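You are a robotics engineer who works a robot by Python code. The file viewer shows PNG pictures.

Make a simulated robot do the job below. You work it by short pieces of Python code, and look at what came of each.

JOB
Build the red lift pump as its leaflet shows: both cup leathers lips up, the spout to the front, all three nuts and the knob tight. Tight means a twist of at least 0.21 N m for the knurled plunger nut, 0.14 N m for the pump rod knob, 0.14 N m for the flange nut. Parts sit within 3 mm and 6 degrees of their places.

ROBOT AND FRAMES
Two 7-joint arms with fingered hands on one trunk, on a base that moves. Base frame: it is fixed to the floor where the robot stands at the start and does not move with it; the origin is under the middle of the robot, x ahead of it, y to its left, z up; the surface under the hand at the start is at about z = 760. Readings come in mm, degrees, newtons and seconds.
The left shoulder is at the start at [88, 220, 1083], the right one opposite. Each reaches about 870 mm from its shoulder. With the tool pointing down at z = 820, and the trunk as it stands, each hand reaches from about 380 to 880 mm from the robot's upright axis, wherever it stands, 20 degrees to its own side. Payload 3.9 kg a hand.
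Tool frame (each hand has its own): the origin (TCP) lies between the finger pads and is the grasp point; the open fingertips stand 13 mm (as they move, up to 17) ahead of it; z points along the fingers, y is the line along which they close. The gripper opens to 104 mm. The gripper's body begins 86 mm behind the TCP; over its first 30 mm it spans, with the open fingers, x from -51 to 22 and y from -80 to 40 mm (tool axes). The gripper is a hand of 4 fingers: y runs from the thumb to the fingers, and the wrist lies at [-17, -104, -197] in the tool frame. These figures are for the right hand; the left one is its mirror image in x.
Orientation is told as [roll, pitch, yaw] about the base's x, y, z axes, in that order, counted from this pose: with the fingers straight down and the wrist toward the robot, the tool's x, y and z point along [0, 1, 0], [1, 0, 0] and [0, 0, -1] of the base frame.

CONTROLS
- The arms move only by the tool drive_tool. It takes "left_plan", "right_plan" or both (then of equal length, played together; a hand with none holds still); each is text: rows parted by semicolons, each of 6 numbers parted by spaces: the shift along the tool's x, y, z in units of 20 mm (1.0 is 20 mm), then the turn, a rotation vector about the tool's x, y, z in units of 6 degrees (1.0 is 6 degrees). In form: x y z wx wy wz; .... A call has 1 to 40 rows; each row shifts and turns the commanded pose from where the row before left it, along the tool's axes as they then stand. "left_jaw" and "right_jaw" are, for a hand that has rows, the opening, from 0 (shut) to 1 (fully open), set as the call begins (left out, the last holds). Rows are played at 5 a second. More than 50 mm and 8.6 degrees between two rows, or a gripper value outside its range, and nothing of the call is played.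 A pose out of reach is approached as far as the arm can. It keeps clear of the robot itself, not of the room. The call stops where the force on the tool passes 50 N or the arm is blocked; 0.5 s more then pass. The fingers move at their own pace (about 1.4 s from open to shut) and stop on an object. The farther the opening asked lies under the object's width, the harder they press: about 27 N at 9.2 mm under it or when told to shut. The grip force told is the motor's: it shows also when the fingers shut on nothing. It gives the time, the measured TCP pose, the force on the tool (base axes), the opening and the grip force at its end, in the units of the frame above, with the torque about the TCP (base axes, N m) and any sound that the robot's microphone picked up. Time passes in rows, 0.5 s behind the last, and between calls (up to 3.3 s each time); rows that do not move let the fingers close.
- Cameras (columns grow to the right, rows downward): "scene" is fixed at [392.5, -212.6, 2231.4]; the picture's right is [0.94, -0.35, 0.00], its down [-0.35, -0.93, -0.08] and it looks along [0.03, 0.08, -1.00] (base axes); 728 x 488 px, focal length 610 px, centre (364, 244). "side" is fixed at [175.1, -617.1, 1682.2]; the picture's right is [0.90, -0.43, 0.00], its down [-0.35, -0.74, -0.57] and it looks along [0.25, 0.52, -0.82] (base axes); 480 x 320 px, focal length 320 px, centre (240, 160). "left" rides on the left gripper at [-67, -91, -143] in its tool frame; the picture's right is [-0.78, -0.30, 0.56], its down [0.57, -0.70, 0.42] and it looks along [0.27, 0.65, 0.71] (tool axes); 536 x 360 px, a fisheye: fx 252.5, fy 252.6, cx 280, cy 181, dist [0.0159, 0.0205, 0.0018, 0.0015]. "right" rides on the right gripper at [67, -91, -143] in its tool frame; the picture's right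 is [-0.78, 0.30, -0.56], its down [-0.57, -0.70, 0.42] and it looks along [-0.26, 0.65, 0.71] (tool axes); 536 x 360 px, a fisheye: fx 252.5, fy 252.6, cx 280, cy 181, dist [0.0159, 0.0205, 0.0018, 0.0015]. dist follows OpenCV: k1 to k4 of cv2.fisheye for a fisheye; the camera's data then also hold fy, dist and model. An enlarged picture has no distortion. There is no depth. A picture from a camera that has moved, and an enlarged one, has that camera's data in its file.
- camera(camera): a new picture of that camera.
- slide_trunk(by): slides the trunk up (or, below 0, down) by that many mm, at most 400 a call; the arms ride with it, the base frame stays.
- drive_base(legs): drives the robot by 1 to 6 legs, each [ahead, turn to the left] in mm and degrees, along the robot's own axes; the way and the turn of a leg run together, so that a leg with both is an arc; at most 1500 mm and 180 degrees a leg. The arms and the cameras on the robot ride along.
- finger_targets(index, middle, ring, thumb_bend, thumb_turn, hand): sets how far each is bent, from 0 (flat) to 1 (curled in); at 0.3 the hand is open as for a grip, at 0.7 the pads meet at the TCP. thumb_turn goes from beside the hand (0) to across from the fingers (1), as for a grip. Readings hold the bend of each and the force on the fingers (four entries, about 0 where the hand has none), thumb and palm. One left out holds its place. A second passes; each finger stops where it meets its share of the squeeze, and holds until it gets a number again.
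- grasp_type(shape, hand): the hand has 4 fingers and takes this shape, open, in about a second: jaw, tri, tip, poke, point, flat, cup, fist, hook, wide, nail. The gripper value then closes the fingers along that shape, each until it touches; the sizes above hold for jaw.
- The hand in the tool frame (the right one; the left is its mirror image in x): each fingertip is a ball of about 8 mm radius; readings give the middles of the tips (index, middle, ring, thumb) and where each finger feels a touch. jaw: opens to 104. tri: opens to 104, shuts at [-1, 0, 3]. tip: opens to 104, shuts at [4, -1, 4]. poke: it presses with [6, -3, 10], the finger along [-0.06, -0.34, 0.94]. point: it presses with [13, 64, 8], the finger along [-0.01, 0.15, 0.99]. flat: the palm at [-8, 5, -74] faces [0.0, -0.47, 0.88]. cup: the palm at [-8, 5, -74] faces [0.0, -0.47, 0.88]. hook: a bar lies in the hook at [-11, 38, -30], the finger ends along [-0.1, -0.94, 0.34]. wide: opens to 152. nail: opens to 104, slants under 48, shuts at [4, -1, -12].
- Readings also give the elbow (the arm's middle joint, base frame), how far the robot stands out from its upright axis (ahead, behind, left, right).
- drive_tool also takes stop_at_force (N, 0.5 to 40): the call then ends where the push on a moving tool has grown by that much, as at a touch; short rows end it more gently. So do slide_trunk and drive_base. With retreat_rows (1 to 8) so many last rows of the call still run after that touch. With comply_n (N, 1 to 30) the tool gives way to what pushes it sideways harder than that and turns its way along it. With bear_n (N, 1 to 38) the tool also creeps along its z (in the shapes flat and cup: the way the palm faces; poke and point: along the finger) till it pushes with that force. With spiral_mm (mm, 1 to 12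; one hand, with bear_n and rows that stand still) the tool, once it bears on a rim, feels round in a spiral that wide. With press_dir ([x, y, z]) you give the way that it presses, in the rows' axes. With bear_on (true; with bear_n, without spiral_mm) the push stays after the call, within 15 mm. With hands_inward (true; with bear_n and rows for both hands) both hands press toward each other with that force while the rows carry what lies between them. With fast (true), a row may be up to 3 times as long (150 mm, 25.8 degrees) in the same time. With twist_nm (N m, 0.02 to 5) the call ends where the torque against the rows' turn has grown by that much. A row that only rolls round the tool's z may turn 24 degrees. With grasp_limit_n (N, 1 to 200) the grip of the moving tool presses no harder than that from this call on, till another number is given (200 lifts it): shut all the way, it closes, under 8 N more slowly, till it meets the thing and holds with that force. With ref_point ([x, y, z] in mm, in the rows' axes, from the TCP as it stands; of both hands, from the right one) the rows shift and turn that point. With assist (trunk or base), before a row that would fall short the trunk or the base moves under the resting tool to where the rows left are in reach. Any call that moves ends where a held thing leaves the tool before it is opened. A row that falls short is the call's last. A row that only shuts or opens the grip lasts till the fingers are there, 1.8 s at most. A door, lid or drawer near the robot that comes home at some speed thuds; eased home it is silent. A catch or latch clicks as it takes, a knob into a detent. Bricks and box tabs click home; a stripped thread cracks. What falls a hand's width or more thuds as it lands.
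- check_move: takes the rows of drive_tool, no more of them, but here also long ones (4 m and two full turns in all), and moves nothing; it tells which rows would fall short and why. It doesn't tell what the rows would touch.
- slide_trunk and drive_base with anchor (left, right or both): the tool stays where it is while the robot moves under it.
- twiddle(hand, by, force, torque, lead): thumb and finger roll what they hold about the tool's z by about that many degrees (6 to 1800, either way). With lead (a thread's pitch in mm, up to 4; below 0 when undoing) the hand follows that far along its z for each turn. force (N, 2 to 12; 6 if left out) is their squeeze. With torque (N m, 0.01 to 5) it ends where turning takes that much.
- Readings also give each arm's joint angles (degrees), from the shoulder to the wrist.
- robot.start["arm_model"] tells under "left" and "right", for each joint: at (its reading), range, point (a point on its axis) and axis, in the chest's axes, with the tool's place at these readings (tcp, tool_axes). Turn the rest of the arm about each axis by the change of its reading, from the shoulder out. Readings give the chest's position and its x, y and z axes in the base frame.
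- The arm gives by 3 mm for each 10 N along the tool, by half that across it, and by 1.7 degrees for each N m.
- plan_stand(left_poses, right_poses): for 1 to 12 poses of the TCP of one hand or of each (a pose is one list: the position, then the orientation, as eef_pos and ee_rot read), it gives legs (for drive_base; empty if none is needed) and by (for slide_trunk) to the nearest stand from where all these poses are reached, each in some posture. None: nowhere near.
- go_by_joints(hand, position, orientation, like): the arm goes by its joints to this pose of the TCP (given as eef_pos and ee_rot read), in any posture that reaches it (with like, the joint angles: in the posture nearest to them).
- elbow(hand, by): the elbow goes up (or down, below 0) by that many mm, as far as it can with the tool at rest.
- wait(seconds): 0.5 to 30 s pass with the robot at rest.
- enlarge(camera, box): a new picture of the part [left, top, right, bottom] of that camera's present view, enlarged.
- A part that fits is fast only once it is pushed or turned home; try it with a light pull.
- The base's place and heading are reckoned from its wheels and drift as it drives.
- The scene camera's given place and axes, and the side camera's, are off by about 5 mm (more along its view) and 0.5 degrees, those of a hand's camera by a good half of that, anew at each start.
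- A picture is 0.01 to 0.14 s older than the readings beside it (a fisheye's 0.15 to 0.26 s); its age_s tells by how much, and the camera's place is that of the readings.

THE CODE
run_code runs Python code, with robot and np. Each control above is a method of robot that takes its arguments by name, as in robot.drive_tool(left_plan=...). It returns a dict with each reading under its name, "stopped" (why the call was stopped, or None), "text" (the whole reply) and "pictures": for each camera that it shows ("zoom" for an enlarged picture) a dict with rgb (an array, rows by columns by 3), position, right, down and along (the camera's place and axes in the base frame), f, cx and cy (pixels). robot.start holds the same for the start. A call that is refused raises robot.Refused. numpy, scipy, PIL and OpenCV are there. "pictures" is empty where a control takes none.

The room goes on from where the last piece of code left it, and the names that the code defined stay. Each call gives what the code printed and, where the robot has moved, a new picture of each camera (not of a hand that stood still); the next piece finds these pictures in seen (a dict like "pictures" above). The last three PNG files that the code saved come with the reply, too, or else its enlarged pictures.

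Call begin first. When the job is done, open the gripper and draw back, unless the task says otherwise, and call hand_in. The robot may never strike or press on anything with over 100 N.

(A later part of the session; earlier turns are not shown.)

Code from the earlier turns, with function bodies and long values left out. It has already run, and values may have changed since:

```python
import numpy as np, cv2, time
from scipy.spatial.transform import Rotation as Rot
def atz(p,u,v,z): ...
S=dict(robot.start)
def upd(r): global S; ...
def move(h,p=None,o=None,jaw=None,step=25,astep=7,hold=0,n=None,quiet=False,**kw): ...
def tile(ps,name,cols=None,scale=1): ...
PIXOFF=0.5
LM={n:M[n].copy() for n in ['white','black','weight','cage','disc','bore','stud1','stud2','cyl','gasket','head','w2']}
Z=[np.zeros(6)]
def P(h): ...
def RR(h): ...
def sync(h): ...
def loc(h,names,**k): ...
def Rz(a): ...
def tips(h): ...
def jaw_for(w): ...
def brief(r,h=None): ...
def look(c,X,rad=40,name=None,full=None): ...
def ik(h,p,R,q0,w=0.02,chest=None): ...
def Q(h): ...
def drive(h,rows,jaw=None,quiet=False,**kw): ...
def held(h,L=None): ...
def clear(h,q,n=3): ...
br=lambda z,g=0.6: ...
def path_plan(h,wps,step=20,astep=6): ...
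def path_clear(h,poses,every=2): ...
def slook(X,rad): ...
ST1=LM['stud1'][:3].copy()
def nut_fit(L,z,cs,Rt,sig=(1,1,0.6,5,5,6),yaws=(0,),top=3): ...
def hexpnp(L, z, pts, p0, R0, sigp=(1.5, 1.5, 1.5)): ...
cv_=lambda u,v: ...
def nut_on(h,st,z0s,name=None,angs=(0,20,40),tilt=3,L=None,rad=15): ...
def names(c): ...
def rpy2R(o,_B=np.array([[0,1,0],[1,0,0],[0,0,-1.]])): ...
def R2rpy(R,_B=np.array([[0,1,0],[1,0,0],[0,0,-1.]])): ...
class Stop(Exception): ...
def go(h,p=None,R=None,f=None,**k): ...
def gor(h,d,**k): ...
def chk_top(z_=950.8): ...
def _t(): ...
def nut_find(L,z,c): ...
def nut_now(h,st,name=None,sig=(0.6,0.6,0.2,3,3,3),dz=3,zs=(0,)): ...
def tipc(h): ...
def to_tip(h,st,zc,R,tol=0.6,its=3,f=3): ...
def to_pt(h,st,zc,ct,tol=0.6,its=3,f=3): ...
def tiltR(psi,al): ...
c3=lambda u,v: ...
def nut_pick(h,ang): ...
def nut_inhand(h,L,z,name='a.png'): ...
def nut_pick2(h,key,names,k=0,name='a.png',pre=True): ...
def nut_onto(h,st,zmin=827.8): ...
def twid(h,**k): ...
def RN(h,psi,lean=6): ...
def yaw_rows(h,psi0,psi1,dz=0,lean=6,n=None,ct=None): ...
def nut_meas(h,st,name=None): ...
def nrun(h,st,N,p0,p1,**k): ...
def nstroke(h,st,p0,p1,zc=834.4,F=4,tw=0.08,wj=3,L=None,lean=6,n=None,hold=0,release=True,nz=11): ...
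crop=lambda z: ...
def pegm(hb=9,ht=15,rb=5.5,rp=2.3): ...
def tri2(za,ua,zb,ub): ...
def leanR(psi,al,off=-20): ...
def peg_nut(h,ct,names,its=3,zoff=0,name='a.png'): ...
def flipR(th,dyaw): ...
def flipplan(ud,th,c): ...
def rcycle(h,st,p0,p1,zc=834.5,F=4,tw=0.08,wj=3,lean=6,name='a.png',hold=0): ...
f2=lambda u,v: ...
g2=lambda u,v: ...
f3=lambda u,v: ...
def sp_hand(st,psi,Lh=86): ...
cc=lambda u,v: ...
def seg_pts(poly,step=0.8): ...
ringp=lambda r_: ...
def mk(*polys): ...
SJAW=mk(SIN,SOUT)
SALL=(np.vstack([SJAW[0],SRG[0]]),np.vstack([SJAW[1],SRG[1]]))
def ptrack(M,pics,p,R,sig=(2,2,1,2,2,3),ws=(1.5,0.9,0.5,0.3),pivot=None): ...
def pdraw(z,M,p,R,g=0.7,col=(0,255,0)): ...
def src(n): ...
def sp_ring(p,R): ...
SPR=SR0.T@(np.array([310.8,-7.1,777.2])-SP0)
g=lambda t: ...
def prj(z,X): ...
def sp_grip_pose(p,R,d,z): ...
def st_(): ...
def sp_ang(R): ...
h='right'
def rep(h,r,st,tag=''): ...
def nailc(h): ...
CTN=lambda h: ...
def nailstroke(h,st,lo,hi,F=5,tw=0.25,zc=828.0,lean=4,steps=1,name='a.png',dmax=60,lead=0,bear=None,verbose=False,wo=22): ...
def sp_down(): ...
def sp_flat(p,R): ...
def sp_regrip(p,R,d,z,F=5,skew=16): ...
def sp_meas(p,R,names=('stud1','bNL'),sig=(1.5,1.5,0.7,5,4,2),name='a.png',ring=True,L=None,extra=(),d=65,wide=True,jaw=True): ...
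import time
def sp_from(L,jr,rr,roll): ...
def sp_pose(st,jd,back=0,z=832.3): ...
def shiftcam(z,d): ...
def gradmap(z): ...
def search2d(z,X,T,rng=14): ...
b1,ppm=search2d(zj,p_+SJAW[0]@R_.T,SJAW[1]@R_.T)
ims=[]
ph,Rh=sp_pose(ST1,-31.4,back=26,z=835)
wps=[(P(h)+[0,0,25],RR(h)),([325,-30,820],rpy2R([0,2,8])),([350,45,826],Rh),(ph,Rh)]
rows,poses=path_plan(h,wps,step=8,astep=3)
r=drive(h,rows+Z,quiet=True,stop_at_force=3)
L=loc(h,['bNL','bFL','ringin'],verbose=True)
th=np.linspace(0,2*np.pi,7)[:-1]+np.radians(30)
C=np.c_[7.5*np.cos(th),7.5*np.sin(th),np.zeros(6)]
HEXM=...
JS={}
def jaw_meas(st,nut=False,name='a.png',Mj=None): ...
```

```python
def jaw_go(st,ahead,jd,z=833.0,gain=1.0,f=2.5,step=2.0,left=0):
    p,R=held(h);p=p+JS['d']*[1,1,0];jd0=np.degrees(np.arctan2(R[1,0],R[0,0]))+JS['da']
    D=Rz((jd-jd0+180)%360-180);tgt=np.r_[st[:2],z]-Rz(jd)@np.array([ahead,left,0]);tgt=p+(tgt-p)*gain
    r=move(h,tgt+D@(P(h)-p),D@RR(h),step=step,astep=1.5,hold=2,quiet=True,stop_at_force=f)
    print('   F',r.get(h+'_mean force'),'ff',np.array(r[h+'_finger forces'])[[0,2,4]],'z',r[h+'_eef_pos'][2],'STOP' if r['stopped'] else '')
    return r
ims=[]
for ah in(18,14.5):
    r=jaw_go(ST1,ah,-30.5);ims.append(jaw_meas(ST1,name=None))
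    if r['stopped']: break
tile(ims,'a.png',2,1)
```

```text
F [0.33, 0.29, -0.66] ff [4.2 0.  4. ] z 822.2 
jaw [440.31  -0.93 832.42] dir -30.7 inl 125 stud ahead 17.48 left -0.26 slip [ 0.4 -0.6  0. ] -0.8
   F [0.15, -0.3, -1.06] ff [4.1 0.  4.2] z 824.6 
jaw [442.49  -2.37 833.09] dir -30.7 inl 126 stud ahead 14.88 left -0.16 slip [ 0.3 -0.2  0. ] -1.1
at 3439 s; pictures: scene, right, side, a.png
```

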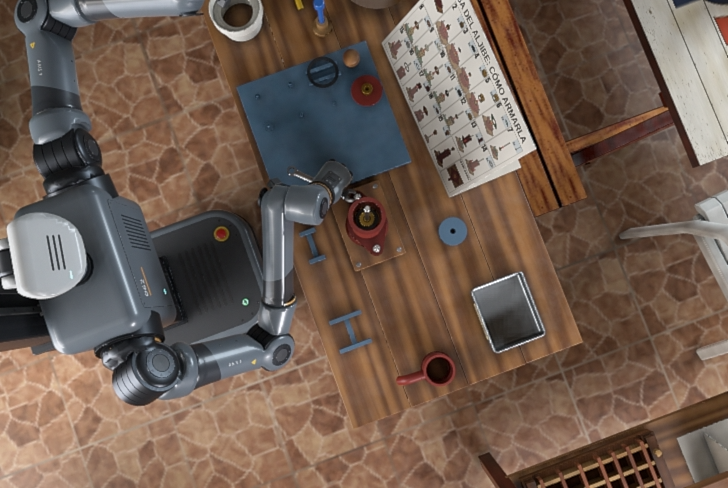

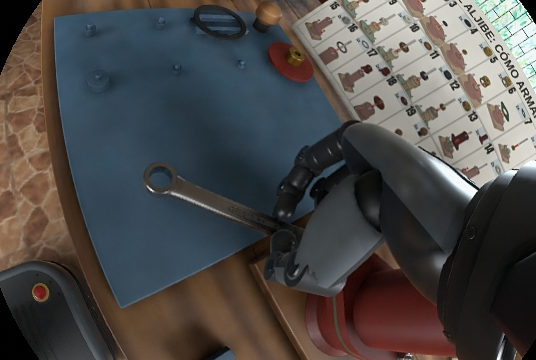

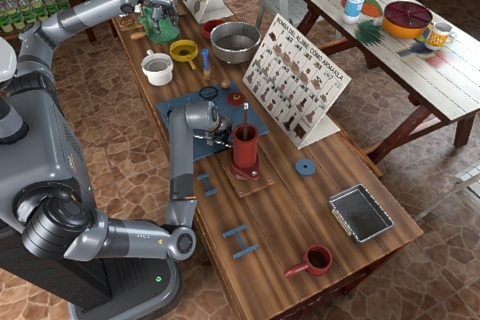

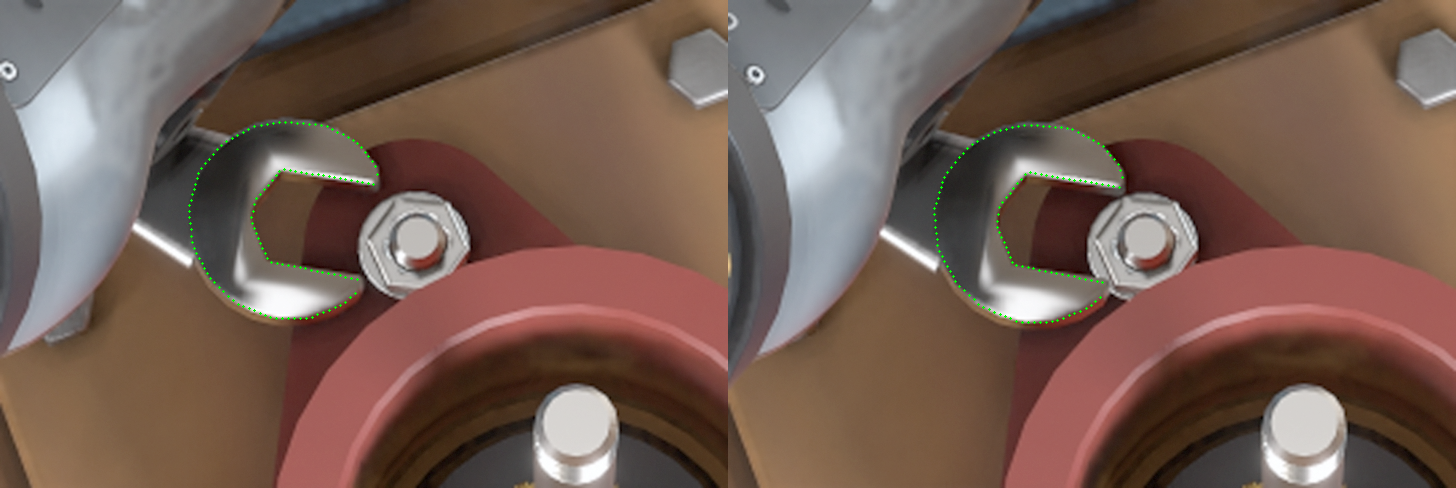

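```python
ims=[]
for ah in(11.5,8,4,0.6):
    r=jaw_go(ST1,ah,-30.5,step=1.5);ims.append(jaw_meas(ST1,name=None))
    if r['stopped'] or JS['e'][0]>ah+2: break
tile(ims,'a.png',2,0.9)
```

```text
F [-0.44, 0.38, -0.66] ff [4.1 0.4 4.4] z 825.1 
jaw [444.51  -4.22 833.25] dir -30.7 inl 125 stud ahead 12.19 left 0.40 slip [-0.5 -0.3 -0. ] -1.2
   F [-0.97, 0.6, -0.99] ff [4.2 0.4 4.5] z 823.5 
jaw [447.45  -5.92 832.82] dir -30.1 inl 115 stud ahead 8.80 left 0.27 slip [-0.8  0.   0. ] -0.8
   F [-0.64, -0.14, -1.3] ff [4.  0.1 5.1] z 824.6 
jaw [451.68  -8.08 833.14] dir -31.0 inl 104 stud ahead 4.05 left 0.08 slip [-0.7 -0.4  0. ] -1.4
R pos [412.8  33.6 824. ] rot [ 1.4  7.2 34.4] F [-0.8  0.4  0.5] T [-0.02  0.04 -0.01] w 9.8 gf 4.5 t 3446.1
   touch [[2.3, 0.9, -4.8], None, None, [1.6, -12.9, -4.5]] ff [5.0, 0.0, 0.2, 0.0, 4.5]
  STOPPED: stopped in row 4 (right hand): the force on the tool changed by as much as was asked; the commanded pose now l
  extra {'stops so far': '2, the hardest at 74 N'}
   F None ff [5.  0.2 4.5] z 824.0 STOP
jaw [454.2   -9.55 832.74] dir -30.7 inl 96 stud ahead 1.14 left 0.03 slip [ 0.5  0.2 -0. ] -1.1
at 3447 s; pictures: scene, right, side, a.png
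```

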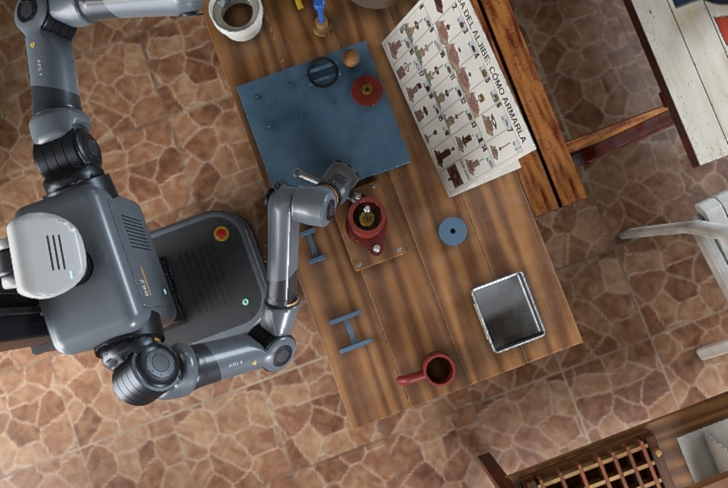

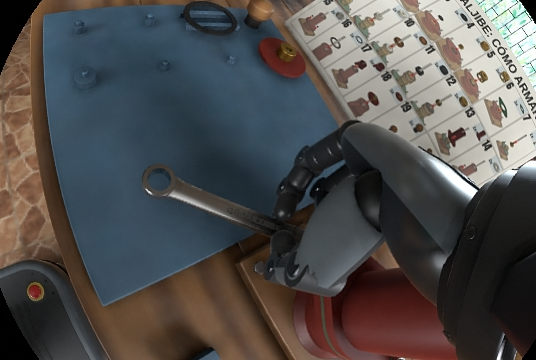

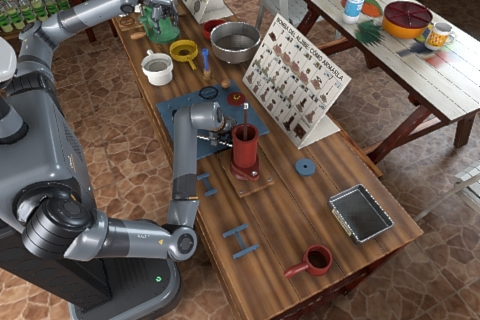

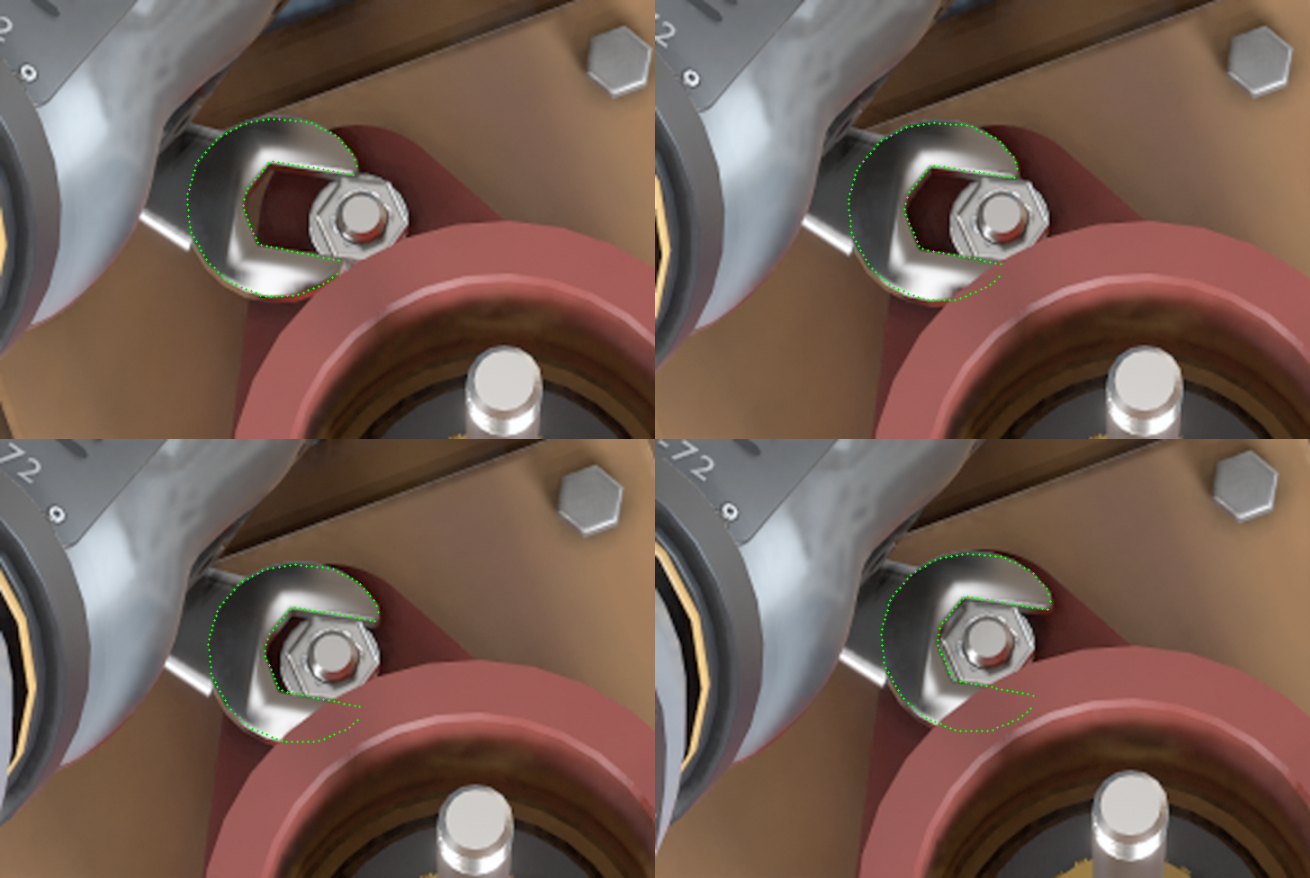

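```python
sync(h)
def sp_T(r,st):
    p=np.array(r[h+'_eef_pos']);F=np.array(r.get(h+'_mean force',r[h+'_contact_force']));Tz=r[h+'_torque'][2]
    return Tz+np.cross((p-st)/1000,F)[2],Tz,F
def sp_turn(st,da,n=None,hold=4,f=7):
    n=n or max(1,int(round(abs(da)/1.0)));p,R=P(h),RR(h);rows=[];c=np.r_[st[:2],p[2]]
    for i in range(1,n+1):
        D=Rz(da*i/n);p1=c+D@(P(h)-c);R1=D@RR(h)
        rows.append(np.r_[R.T@(p1-p)/20,np.degrees(Rot.from_matrix(R.T@R1).as_rotvec())/6]);p,R=p1,R1
    r=drive(h,rows+Z*hold,quiet=True,stop_at_force=f);T,Tz,F=sp_T(r,st);ff=np.array(r[h+'_finger forces'])
    print('yaw %.1f T %.3f (Tz %.3f)'%(r[h+'_ee_rot'][2],T,Tz),'Ftool',np.round(RR(h).T@F,1),'ff',ff[[0,2,4]],'dF*L %.3f'%((ff[4]-ff[0])*0.062),'STOP' if r['stopped'] else '',[l for l in r['text'].split('\n') if 'crack' in l or 'click' in l or 'sound' in l])
    return r,T,(ff[4]-ff[0])*0.062
r,T,T2=sp_turn(ST1,0.01)
for i in range(8):
    r,T,T2=sp_turn(ST1,-2.5,n=3)
    if r['stopped'] or max(T,T2)>0.12: break
im=jaw_meas(ST1)
```

```text
yaw 34.4 T -0.023 (Tz -0.020) Ftool [0.3 0.1 1.1] ff [4.6 0.  4.6] dF*L 0.000  []
yaw 32.1 T 0.059 (Tz 0.020) Ftool [-0.3 -0.6  0.2] ff [3.9 1.7 4.8] dF*L 0.056  []
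yaw 29.6 T 0.115 (Tz 0.100) Ftool [ 1.3 -0.5 -0.4] ff [3.8 4.1 4.8] dF*L 0.062  []
yaw 27.3 T 0.081 (Tz 0.030) Ftool [ 1.7 -1.3 -1. ] ff [5.2 3.3 4.2] dF*L -0.062  []
yaw 24.6 T 0.090 (Tz 0.030) Ftool [ 1.5 -1.3 -0.3] ff [5.1 2.7 4.5] dF*L -0.037  []
yaw 22.3 T 0.048 (Tz -0.040) Ftool [ 1.6 -1.8 -0.7] ff [4.9 2.4 4.4] dF*L -0.031  []
yaw 19.8 T 0.058 (Tz 0.000) Ftool [ 0.4 -1.2 -1.4] ff [4.3 4.3 4.6] dF*L 0.019  []
yaw 17.1 T 0.049 (Tz 0.000) Ftool [ 2.2 -1.3 -1. ] ff [5.2 3.2 4.5] dF*L -0.043  []
yaw 14.5 T 0.046 (Tz 0.010) Ftool [ 2.2 -1.2 -1.9] ff [5.2 5.  4.7] dF*L -0.031  []
jaw [454.42  -9.51 833.3 ] dir -51.2 inl 106 stud ahead 0.95 left 0.24 slip [-0.2 -0.3 -0. ] -1.9
at 3461 s; pictures: scene, right, side, a.png
```

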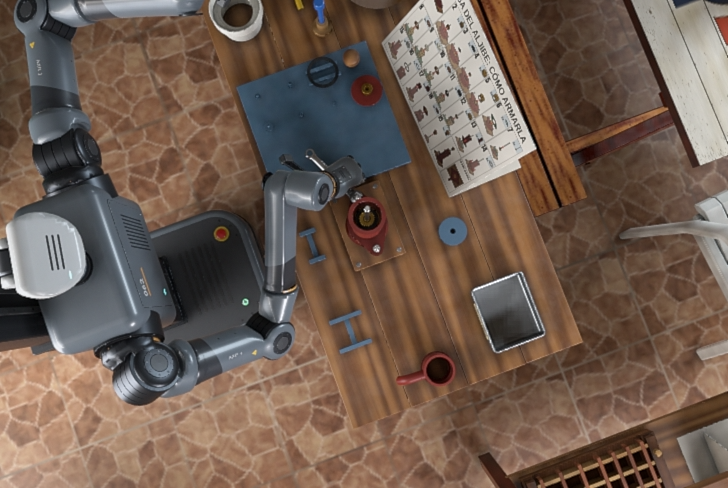

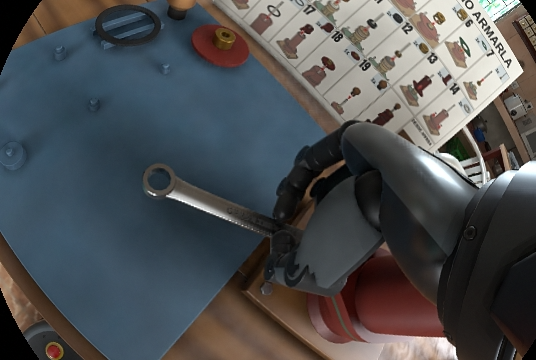

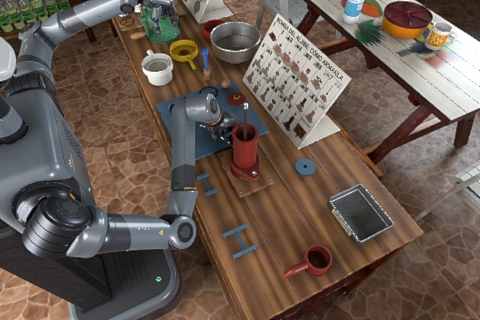

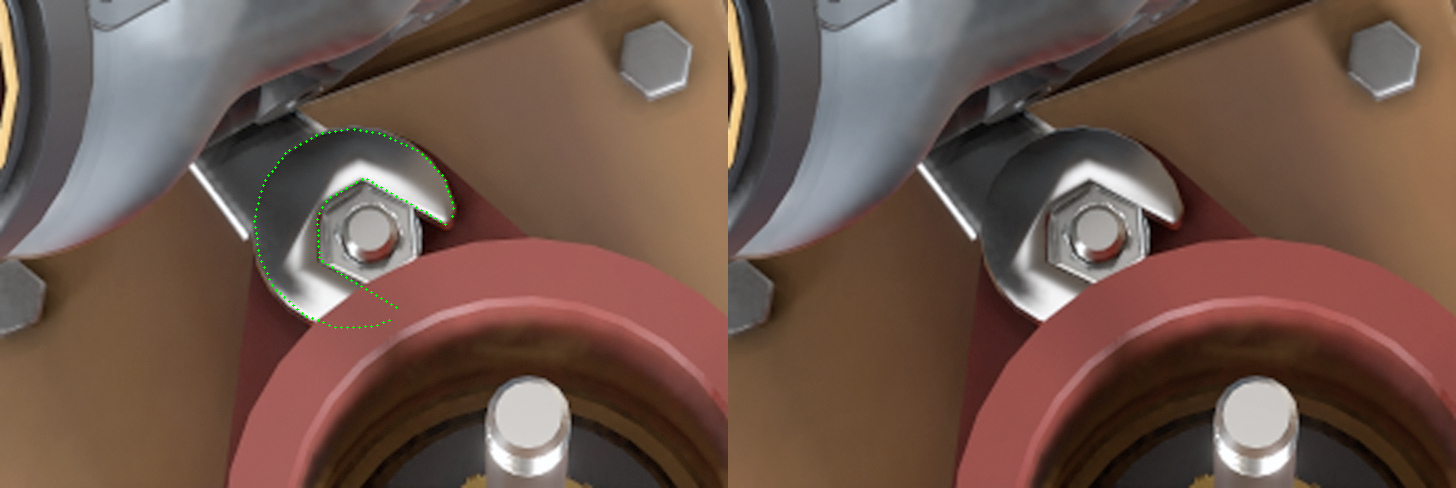

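```python
print(S[h+'_touch'],tips(h)[2])
for i in range(8):
    r,T,T2=sp_turn(ST1,-2.5,n=3)
    if r['stopped'] or T>0.15 or r[h+'_finger forces'][2]>8: break
print(S[h+'_touch'],tips(h)[2])
im=jaw_meas(ST1)
```

```text
[[1.9, -0.1, -5.4], None, [-33.3, -1.4, -6.9], [0.2, -12.6, -4.1]] [-28.3  -5.6 -13.9]
yaw 12.1 T 0.061 (Tz 0.040) Ftool [ 2.1 -0.8 -0.9] ff [5.4 3.4 4.4] dF*L -0.062  []
yaw 9.3 T 0.011 (Tz -0.030) Ftool [ 1.5 -1.1 -1.1] ff [5.3 3.6 4.5] dF*L -0.050  []
yaw 7.0 T 0.056 (Tz 0.050) Ftool [ 2.8 -0.7 -1.3] ff [6.4 3.1 4.5] dF*L -0.118  []
yaw 4.4 T 0.044 (Tz -0.010) Ftool [ 2.4 -1.4 -1.2] ff [5.8 2.9 3.8] dF*L -0.124  []
yaw 1.8 T 0.013 (Tz -0.010) Ftool [ 2.9 -1.1 -1.7] ff [6.  3.6 4.1] dF*L -0.118  []
yaw -0.6 T 0.015 (Tz -0.040) Ftool [ 3.  -1.4 -0.5] ff [5.6 2.2 4. ] dF*L -0.099  []
yaw -2.9 T 0.016 (Tz -0.020) Ftool [ 3.2 -1.1 -0.8] ff [6.2 2.6 4.2] dF*L -0.124  []
yaw -5.4 T 0.050 (Tz 0.010) Ftool [ 3.3 -1.2 -0.3] ff [6.5 2.3 4.2] dF*L -0.143  []
[[2.7, 1.4, -5.9], None, [-31.4, -2.3, -7.1], [3.7, -13.2, -3.0]] [-28.3  -5.6 -13.9]
jaw [454.68  -9.38 833.26] dir -71.4 inl 115 stud ahead 0.85 left 0.26 slip [-1.2 -0.5 -0. ] -2.1
at 3474 s; pictures: scene, right, side, a.png
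```

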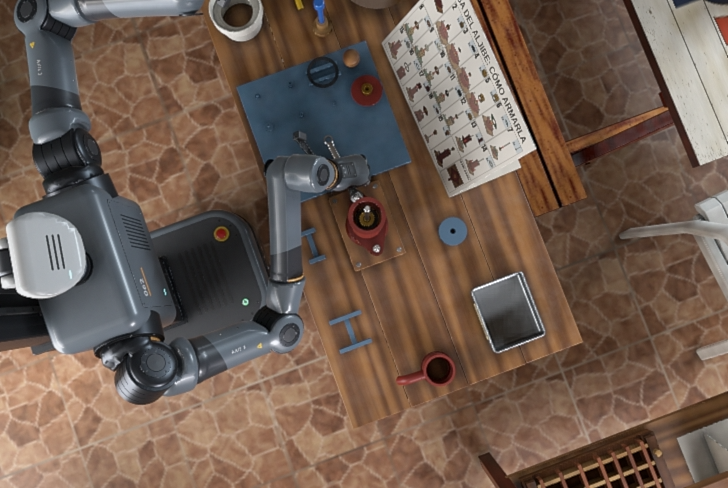

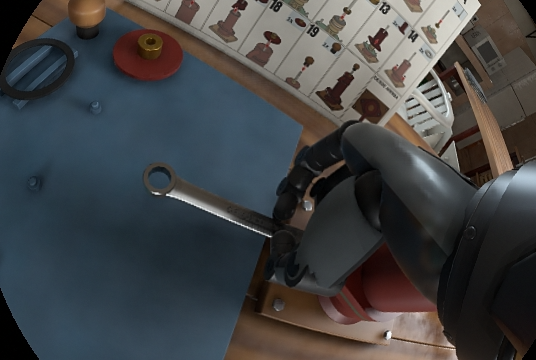

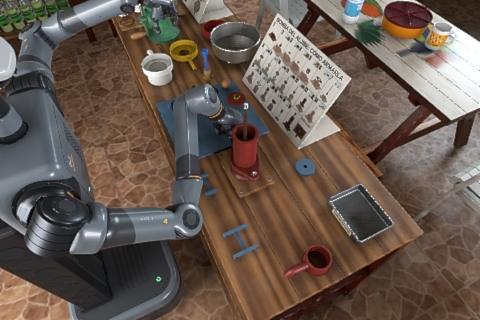

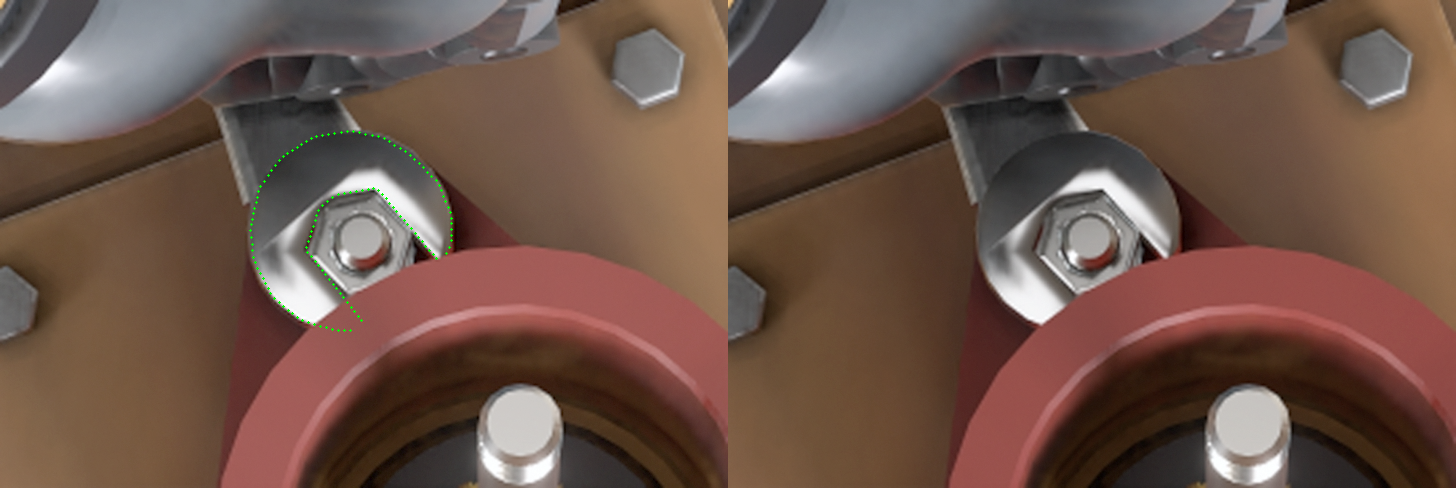

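```python
for jd in(-85,-100,-110):
    ph,Rh=sp_pose(ST1,jd);q0,e=ik(h,ph,Rh,Q(h));print(jd,q0,round(e,2),clear(h,q0,1)[:1])
gor(h,RR(h)@np.array([1.2,-0.3,0]),step=1.5,hold=2)
for i in range(12):
    r,T,T2=sp_turn(ST1,-2.5,n=3)
    if r['stopped'] or T>0.13 or r[h+'_finger forces'][2]>8: break
print(S[h+'_touch'],tips(h)[2])
im=jaw_meas(ST1)
```

```text
-85 [  50.66    8.55  -47.32   88.11   15.15 -104.6    79.36] 0.0 [(24, 'palm', 'cyl')]
-100 [  53.59    4.63  -45.94   79.97   12.91 -108.97   90.42] 0.01 [(19, 'palm', 'cyl')]
-110 [  55.75    2.3   -44.64   74.25   12.24 -111.59   97.77] 0.01 [(14, 'palm', 'cyl')]
R pos [451.4  50.3 823.4] rot [ 0.9  7.2 -5.3] F [0.44 2.73 1.69] T [-0.09 -0.02  0.01] w 9.7 gf 7.2 t 3475.1
   touch [[3.2, 1.2, -4.6], None, [-31.3, -1.7, -6.8], [3.6, -13.4, -3.4]] ff [6.2, 0.0, 3.7, 0.1, 4.1]
  extra {'stops so far': '2, the hardest at 74 N'}
yaw -7.9 T 0.008 (Tz -0.030) Ftool [ 1.2 -0.9 -0.7] ff [5.4 2.5 4.1] dF*L -0.081  []
yaw -10.5 T 0.032 (Tz -0.020) Ftool [ 2.3 -1.2 -0.3] ff [5.9 2.8 4.1] dF*L -0.112  []
yaw -12.8 T 0.022 (Tz 0.000) Ftool [ 0.7 -0.6 -1. ] ff [5.  3.6 4. ] dF*L -0.062  []
yaw -15.7 T -0.007 (Tz -0.020) Ftool [ 0.2 -0.3 -0.3] ff [4.1 1.3 4.1] dF*L 0.000  []
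R pos [464.9  49.5 822.5] rot [  1.4   7.2 -16.9] F [ 0.5  0.4 -0.6] T [-0.01 -0.02  0.02] w 2.2 gf 0.1 t 3482.8
  STOPPED: stopped in row 3 (right hand): the held thing left the tool; the commanded pose is now the measured one
  extra {'stops so far': '2, the hardest at 74 N'}
yaw -16.9 T -0.006 (Tz 0.020) Ftool [0.5 0.4 0.6] ff [0.  0.1 0. ] dF*L 0.000 STOP []
[[2.3, -0.4, -4.6], None, [-31.7, -1.7, -7.3], [0.8, -13.0, -3.1]] [-29.3  -4.5 -11.7]
jaw [455.48 -10.28 831.24] dir -83.0 inl 62 stud ahead -0.22 left -0.25 slip [-1.2 -0.7 -0. ] -2.2
at 3483 s; pictures: scene, right, side, a.png
```

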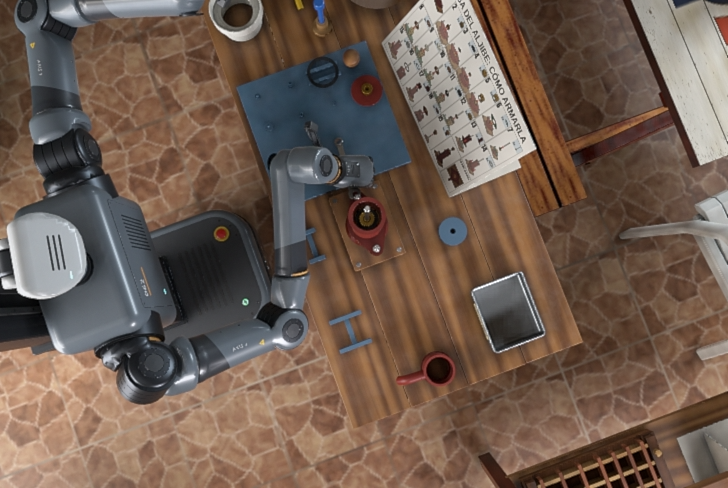

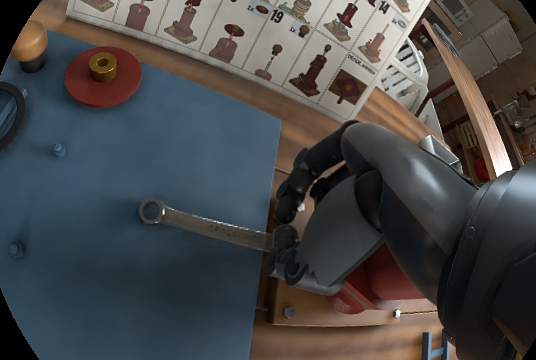

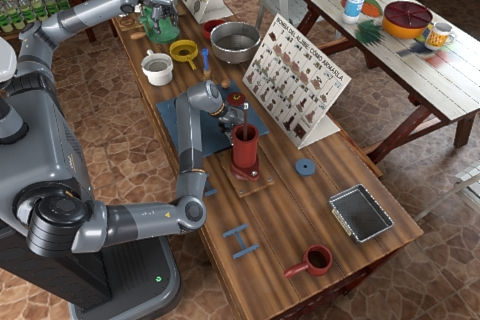

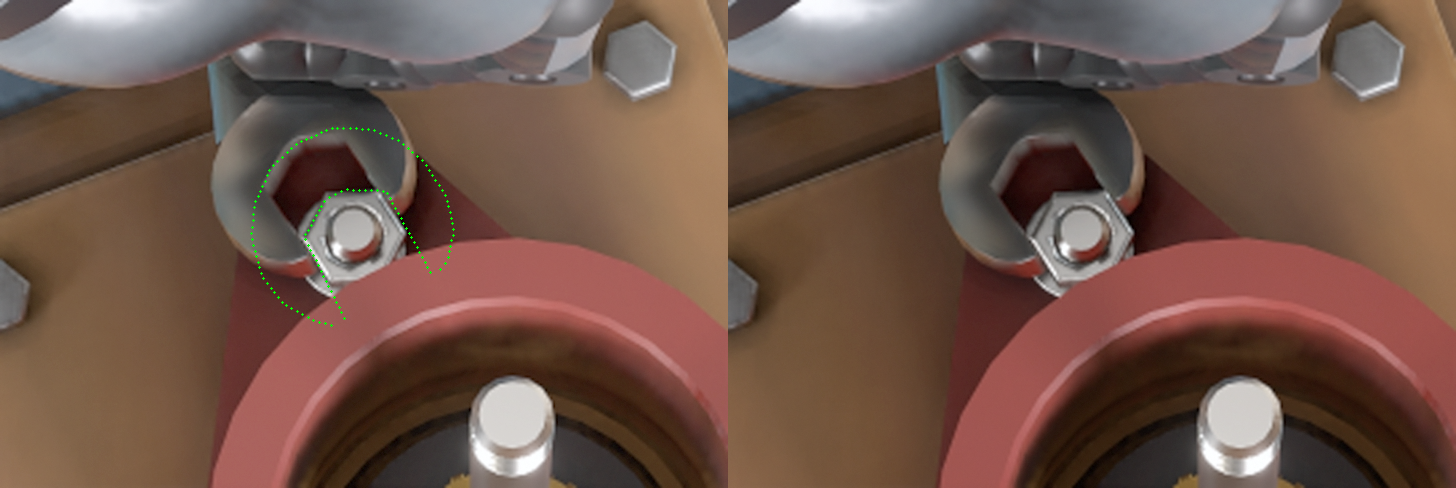

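```python
sync(h)
gor(h,(0,4,25),step=6,f=3)
go(h,P(h)+[-10,25,25],rpy2R([0,0,-12]),step=10,f=3,hold=1)
L=loc(h,['stud1','bNL','bFL','ringin'],verbose=True)
zr=L.look((445,135,778),30);zj=L.look((455,-2,828),30);za=L.look((450,65,800),90)
tile([br(z,0.7) for z in(zr,zj,za,slook((452,60,800),100))],'a.png',2,0.9)
```

```text
R pos [466.3  53.9 849.2] rot [  1.4   7.2 -16.9] F [ 0.9  0.3 -0.9] T [ 0.03 -0.01 -0.03] w 2.2 gf 0.1 t 3484.8
  extra {'stops so far': '2, the hardest at 74 N'}
R pos [455.7  79.  873.4] rot [  0.    0.2 -11.8] F [0.5 0.  0.8] T [-0.03  0.   -0.05] w 2.2 gf 0.0 t 3486.9
  extra {'stops so far': '2, the hardest at 74 N'}
loc right [455.11  78.11 873.98] [ -0.11   0.21 -11.8 ] corr [-0.26  0.07  0.85] {'bNL': (0.1, 0.6), 'ringin': (0.11, 0.8)}
at 3487 s; pictures: scene, right, side, a.png
```

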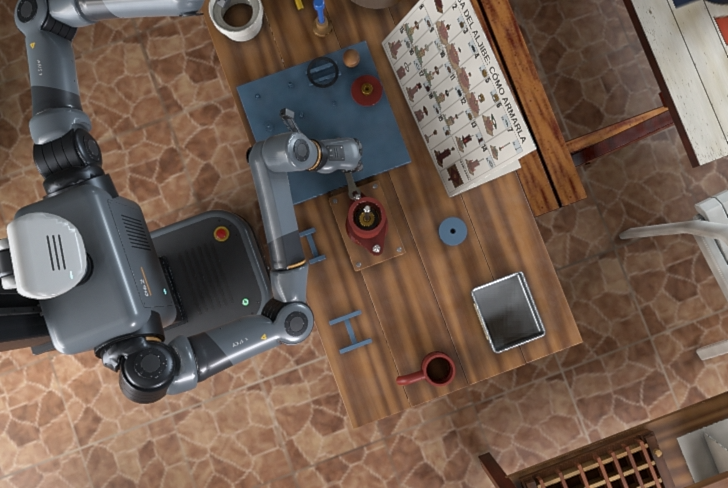

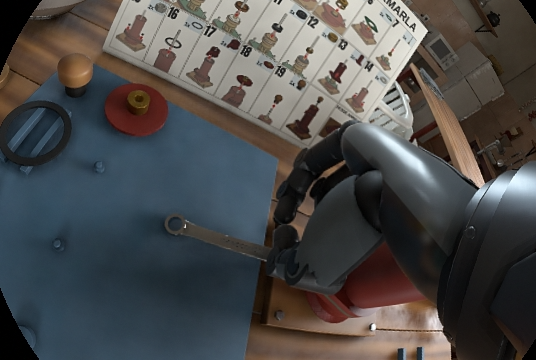

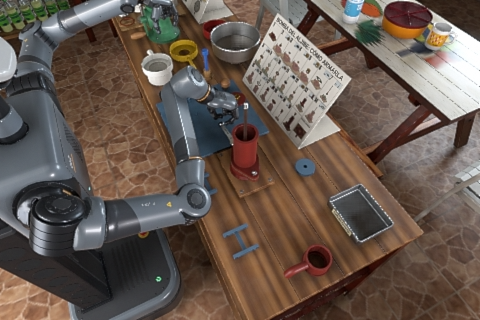

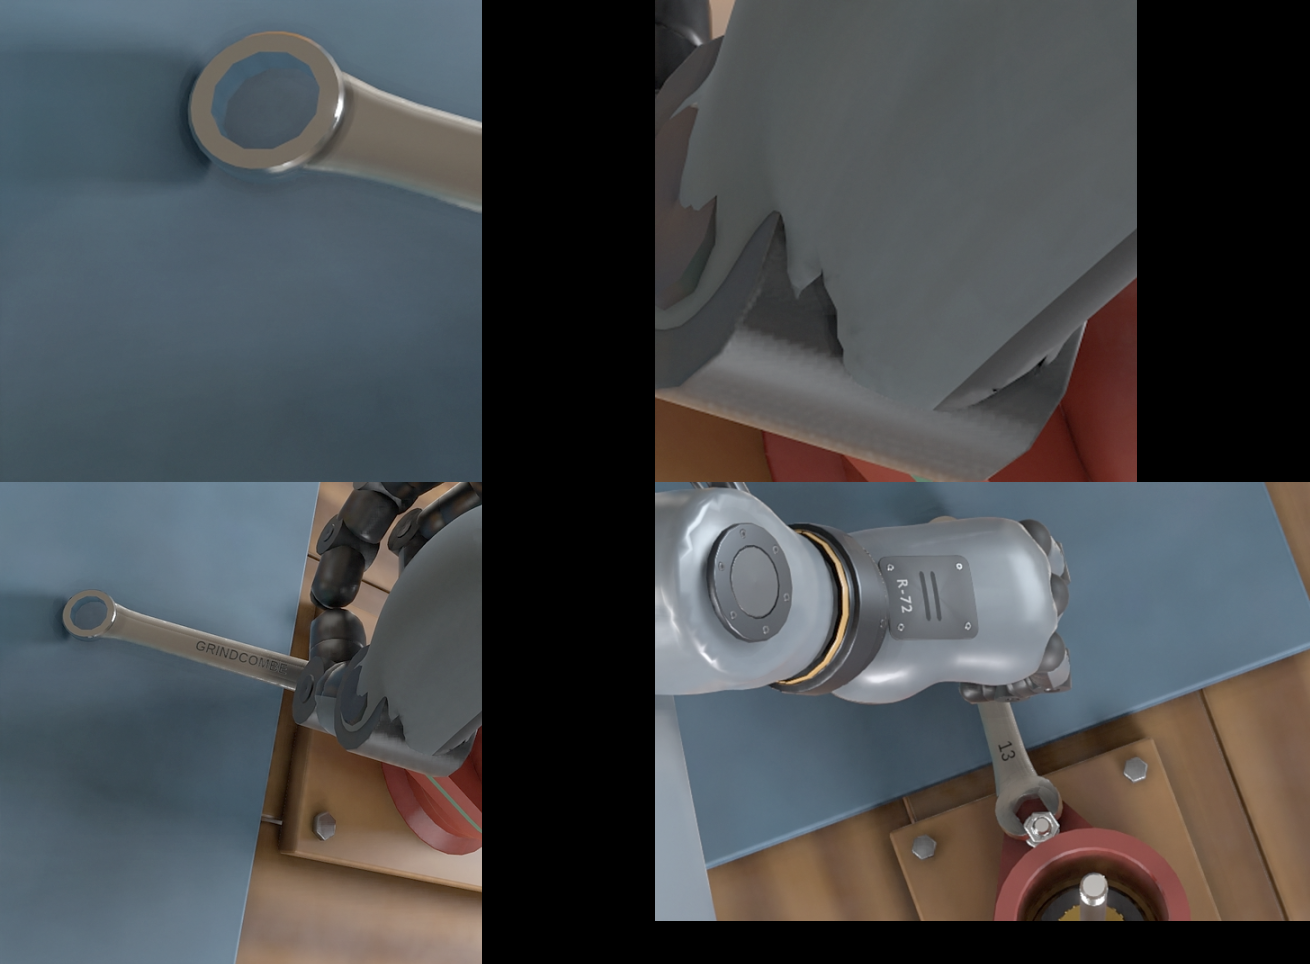

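```python
t0=time.time()
rg=atz(zr,265/0.9,102/0.9,781.5);print(rg)
sj=slook((455,-2,828),28)
jw=np.array([454.6,-1.5,827.5])
class Lid: pass
I_=Lid();I_.p=np.zeros(3);I_.R=np.eye(3)
p_,R_=sp_from(I_,jw,rg,0);print(np.linalg.norm(rg-jw))
res=[ptrack(SALL,[zr,sj],p_+np.array(d_),R_,sig=(2,2,1.0,3,3,2),ws=(2,1.2,0.7,0.35)) for d_ in((0,0,0),(0,2,0),(0,-2,0))]
p_,R_,n_=max(res,key=lambda x:x[2]);print(p_,sp_ang(R_),n_,sp_ring(p_,R_),time.time()-t0)
tile([pdraw(z,SALL,p_,R_) for z in(zr,sj)],'a.png',2,1)
```

```text
[460.73 141.21 781.5 ]
150.0665785354354
[453.15  -2.01 829.64] [ -6.  -17.3 -78. ] 179 [459.35 141.94 786.57] 12.36138916015625
at 3487 s; pictures: a.png
```

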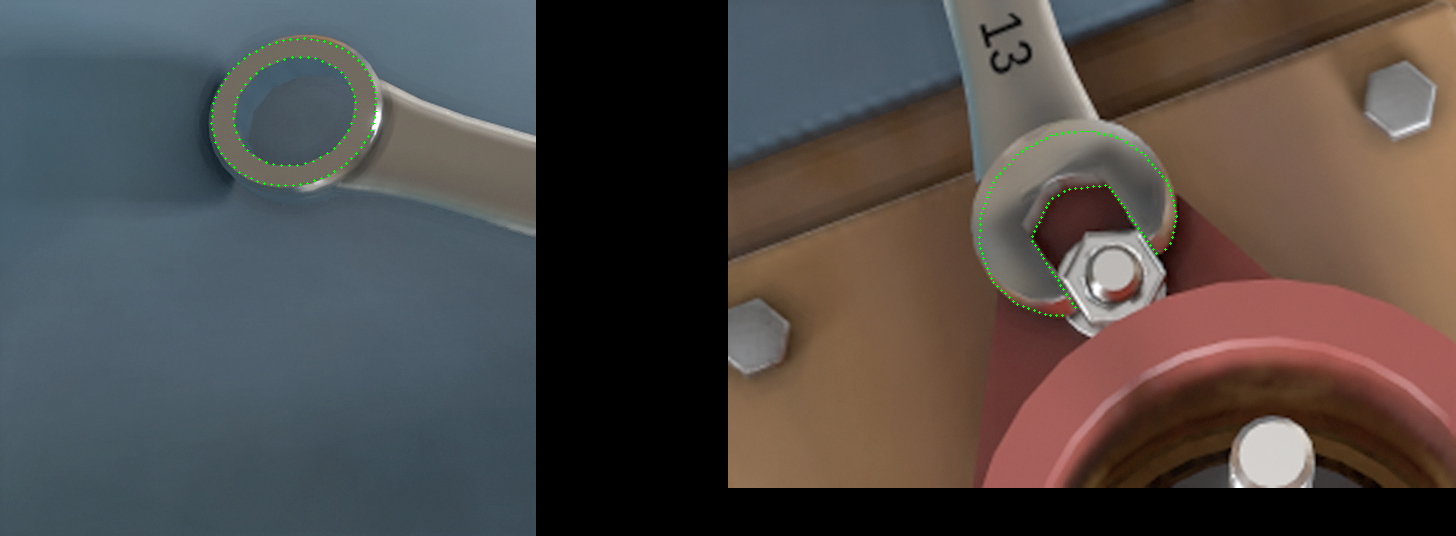

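```python
p_,R_=sp_from(I_,(453.2,-0.3,831.7),(460.7,141.2,781.6),0)
u=R_@np.r_[SPR[:2],0];u/=np.linalg.norm(u);uh=u*[1,1,0];uh/=np.linalg.norm(uh)
axr=np.cross(uh,u);Rt=Rot.from_rotvec(axr/np.linalg.norm(axr)*np.arccos(uh@u)).as_matrix()
Rn=Rt@rpy2R([0,0,np.degrees(np.arctan2(uh[1],uh[0]))-106]);c=p_+u*64.5-R_[:,2]*3.15;gp=c-Rn@np.array([4.5,-3.5,-5.0])
q,e=ik(h,gp,Rn,Q(h));print(gp,R2rpy(Rn),q,e,clear(h,q,1)[:2])
assert S[h+'_eef_pos'][2]>865
r=robot.grasp_type(shape='nail',hand=h);upd(r);sync(h)
r=drive(h,Z*6,jaw=jaw_for(26),grasp_limit_n=200,quiet=True);print(tips(h))
rows,poses=path_plan(h,[(gp-Rn[:,2]*40,Rn),(gp-Rn[:,2]*14,Rn)],step=8,astep=4);path_clear(h,poses,4)
r=drive(h,rows+Z,quiet=True,stop_at_force=3);brief(r,h);assert not r['stopped']
L=loc(h,['bNL','bFL','ringin'],verbose=True)
zr=L.look(sp_ring(p_,R_),26);zc=L.look(c,30);tile([pdraw(zr,SALL,p_,R_),br(zc,0.7)],'a.png',2,1)
```

```text
[458.12  52.31 803.68] [-19.4   -5.44 -18.1 ] [  63.68    7.8   -68.71   78.83   18.87 -110.54   82.78] 0.0045298924967498615 [(49, 'palm', 's1')]
[[  8.   20.1 -12.4]
 [-11.1  -2.4 -46. ]
 [-30.2  -6.5 -53.9]
 [  1.7 -21.8 -13.1]]
0 [  62.   13.  -58.   92.   22. -106.   82.] 0.0 [(62, 'palm', 'cyl'), (95, 'neck', 'cyl')]
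4 [  67.    8.  -65.   81.   21. -112.   82.] 0.0 [(74, 'palm', 'cyl'), (88, 'palm', 's1')]
8 [  67.    8.  -69.   79.   23. -112.   84.] 0.0 [(67, 'palm', 's1'), (70, 'palm', 'cyl')]
9 [  67.    8.  -70.   79.   23. -111.   84.] 0.0 [(61, 'palm', 's1'), (68, 'palm', 'cyl')]
R pos [457.6  57.9 817.3] rot [-19.4  -5.4 -18.5] F [ 0.9 -0.1  0.2] T [0. 0. 0.] w 26.8 gf 0.0 t 3494.0
  extra {'stops so far': '2, the hardest at 74 N'}
loc right [457.96  57.31 817.06] [-19.34  -5.49 -18.51] corr [-1.02 -0.52  0.02] {'bFL': (0.07, 0.7)}
at 3495 s; pictures: scene, right, side, a.png
```

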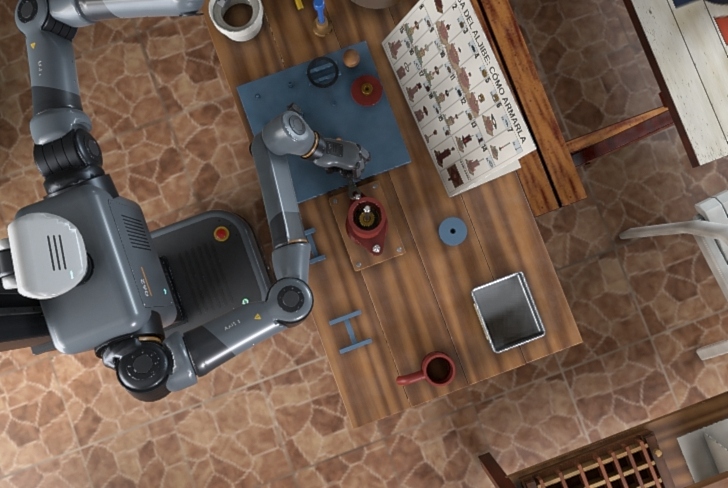

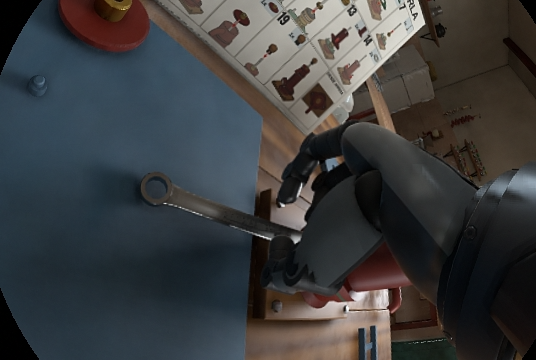

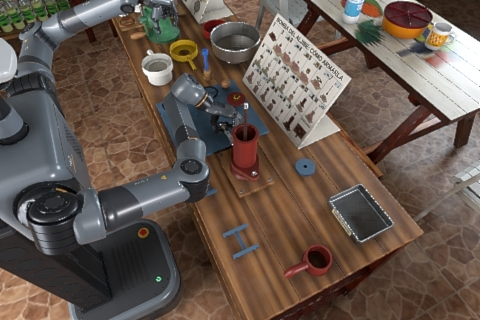

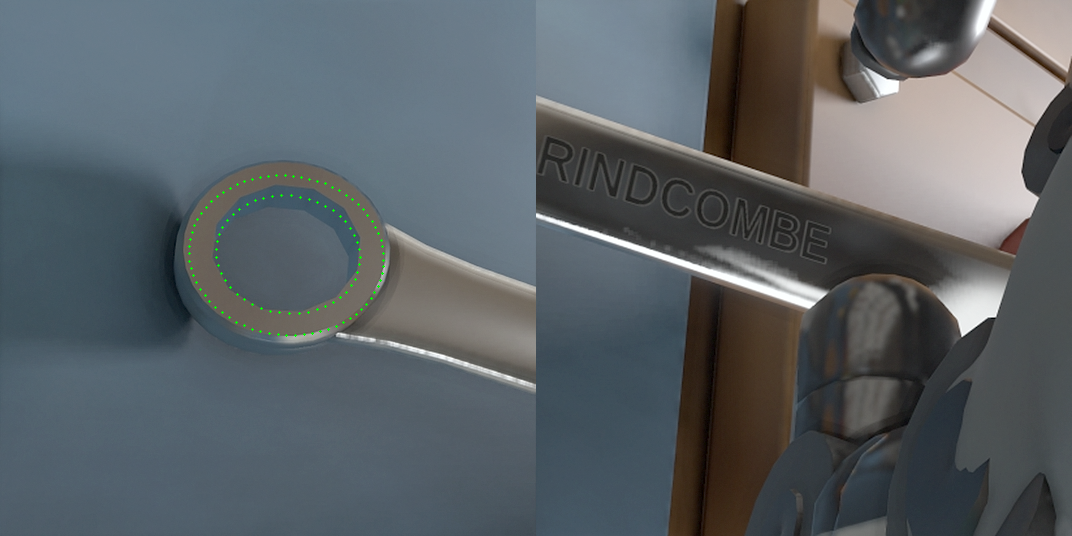

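```python
go(h,P(h)+(gp+u*0.6+R_[:,2]*0.4-L.p),Rn,step=3,hold=1,f=3)
r=drive(h,Z*12,jaw=0,grasp_limit_n=6.5);print(tips(h)[[0,3]].tolist(),S[h+'_bend'])
L=loc(h,['bNL','bFL','ringin'],verbose=True)
zr=L.look(sp_ring(p_,R_),26);zc=L.look(c,25);sj=slook(p_,28);tile([pdraw(zr,SALL,p_,R_),br(zc,0.7),pdraw(sj,SALL,p_,R_)],'a.png',3,0.8)
```

```text
R pos [458.2  52.2 803.3] rot [-19.5  -5.6 -18. ] F [ 0.2 -0.4 -0.2] T [-0.01  0.    0.01] w 26.8 gf 0.2 t 3495.9
  extra {'stops so far': '2, the hardest at 74 N'}
R pos [458.   53.1 803.4] rot [-19.5  -5.6 -18. ] F [-0.25  0.46  0.92] T [ 0.04 -0.02  0.01] w 0.1 gf 6.2 t 3499.0
   touch [[7.0, 2.4, -7.7], None, None, None] ff [3.9, 0.0, 0.0, 0.0, 0.0]
  STOPPED: stopped in row 8 (right hand): the held thing left the tool; the commanded pose is now the measured one
  extra {'stops so far': '2, the hardest at 74 N'}
[[8.0, 2.0, -13.2], [-1.6, -9.9, -14.9]] [0.77, 1.0, 1.0, 0.51, 1.0]
loc right [457.73  53.3  804.7 ] [-19.43  -5.42 -17.99] corr [ 0.57 -0.43  0.81] {'bNL': (0.04, 0.6)}
at 3502 s; pictures: scene, right, side, a.png
```

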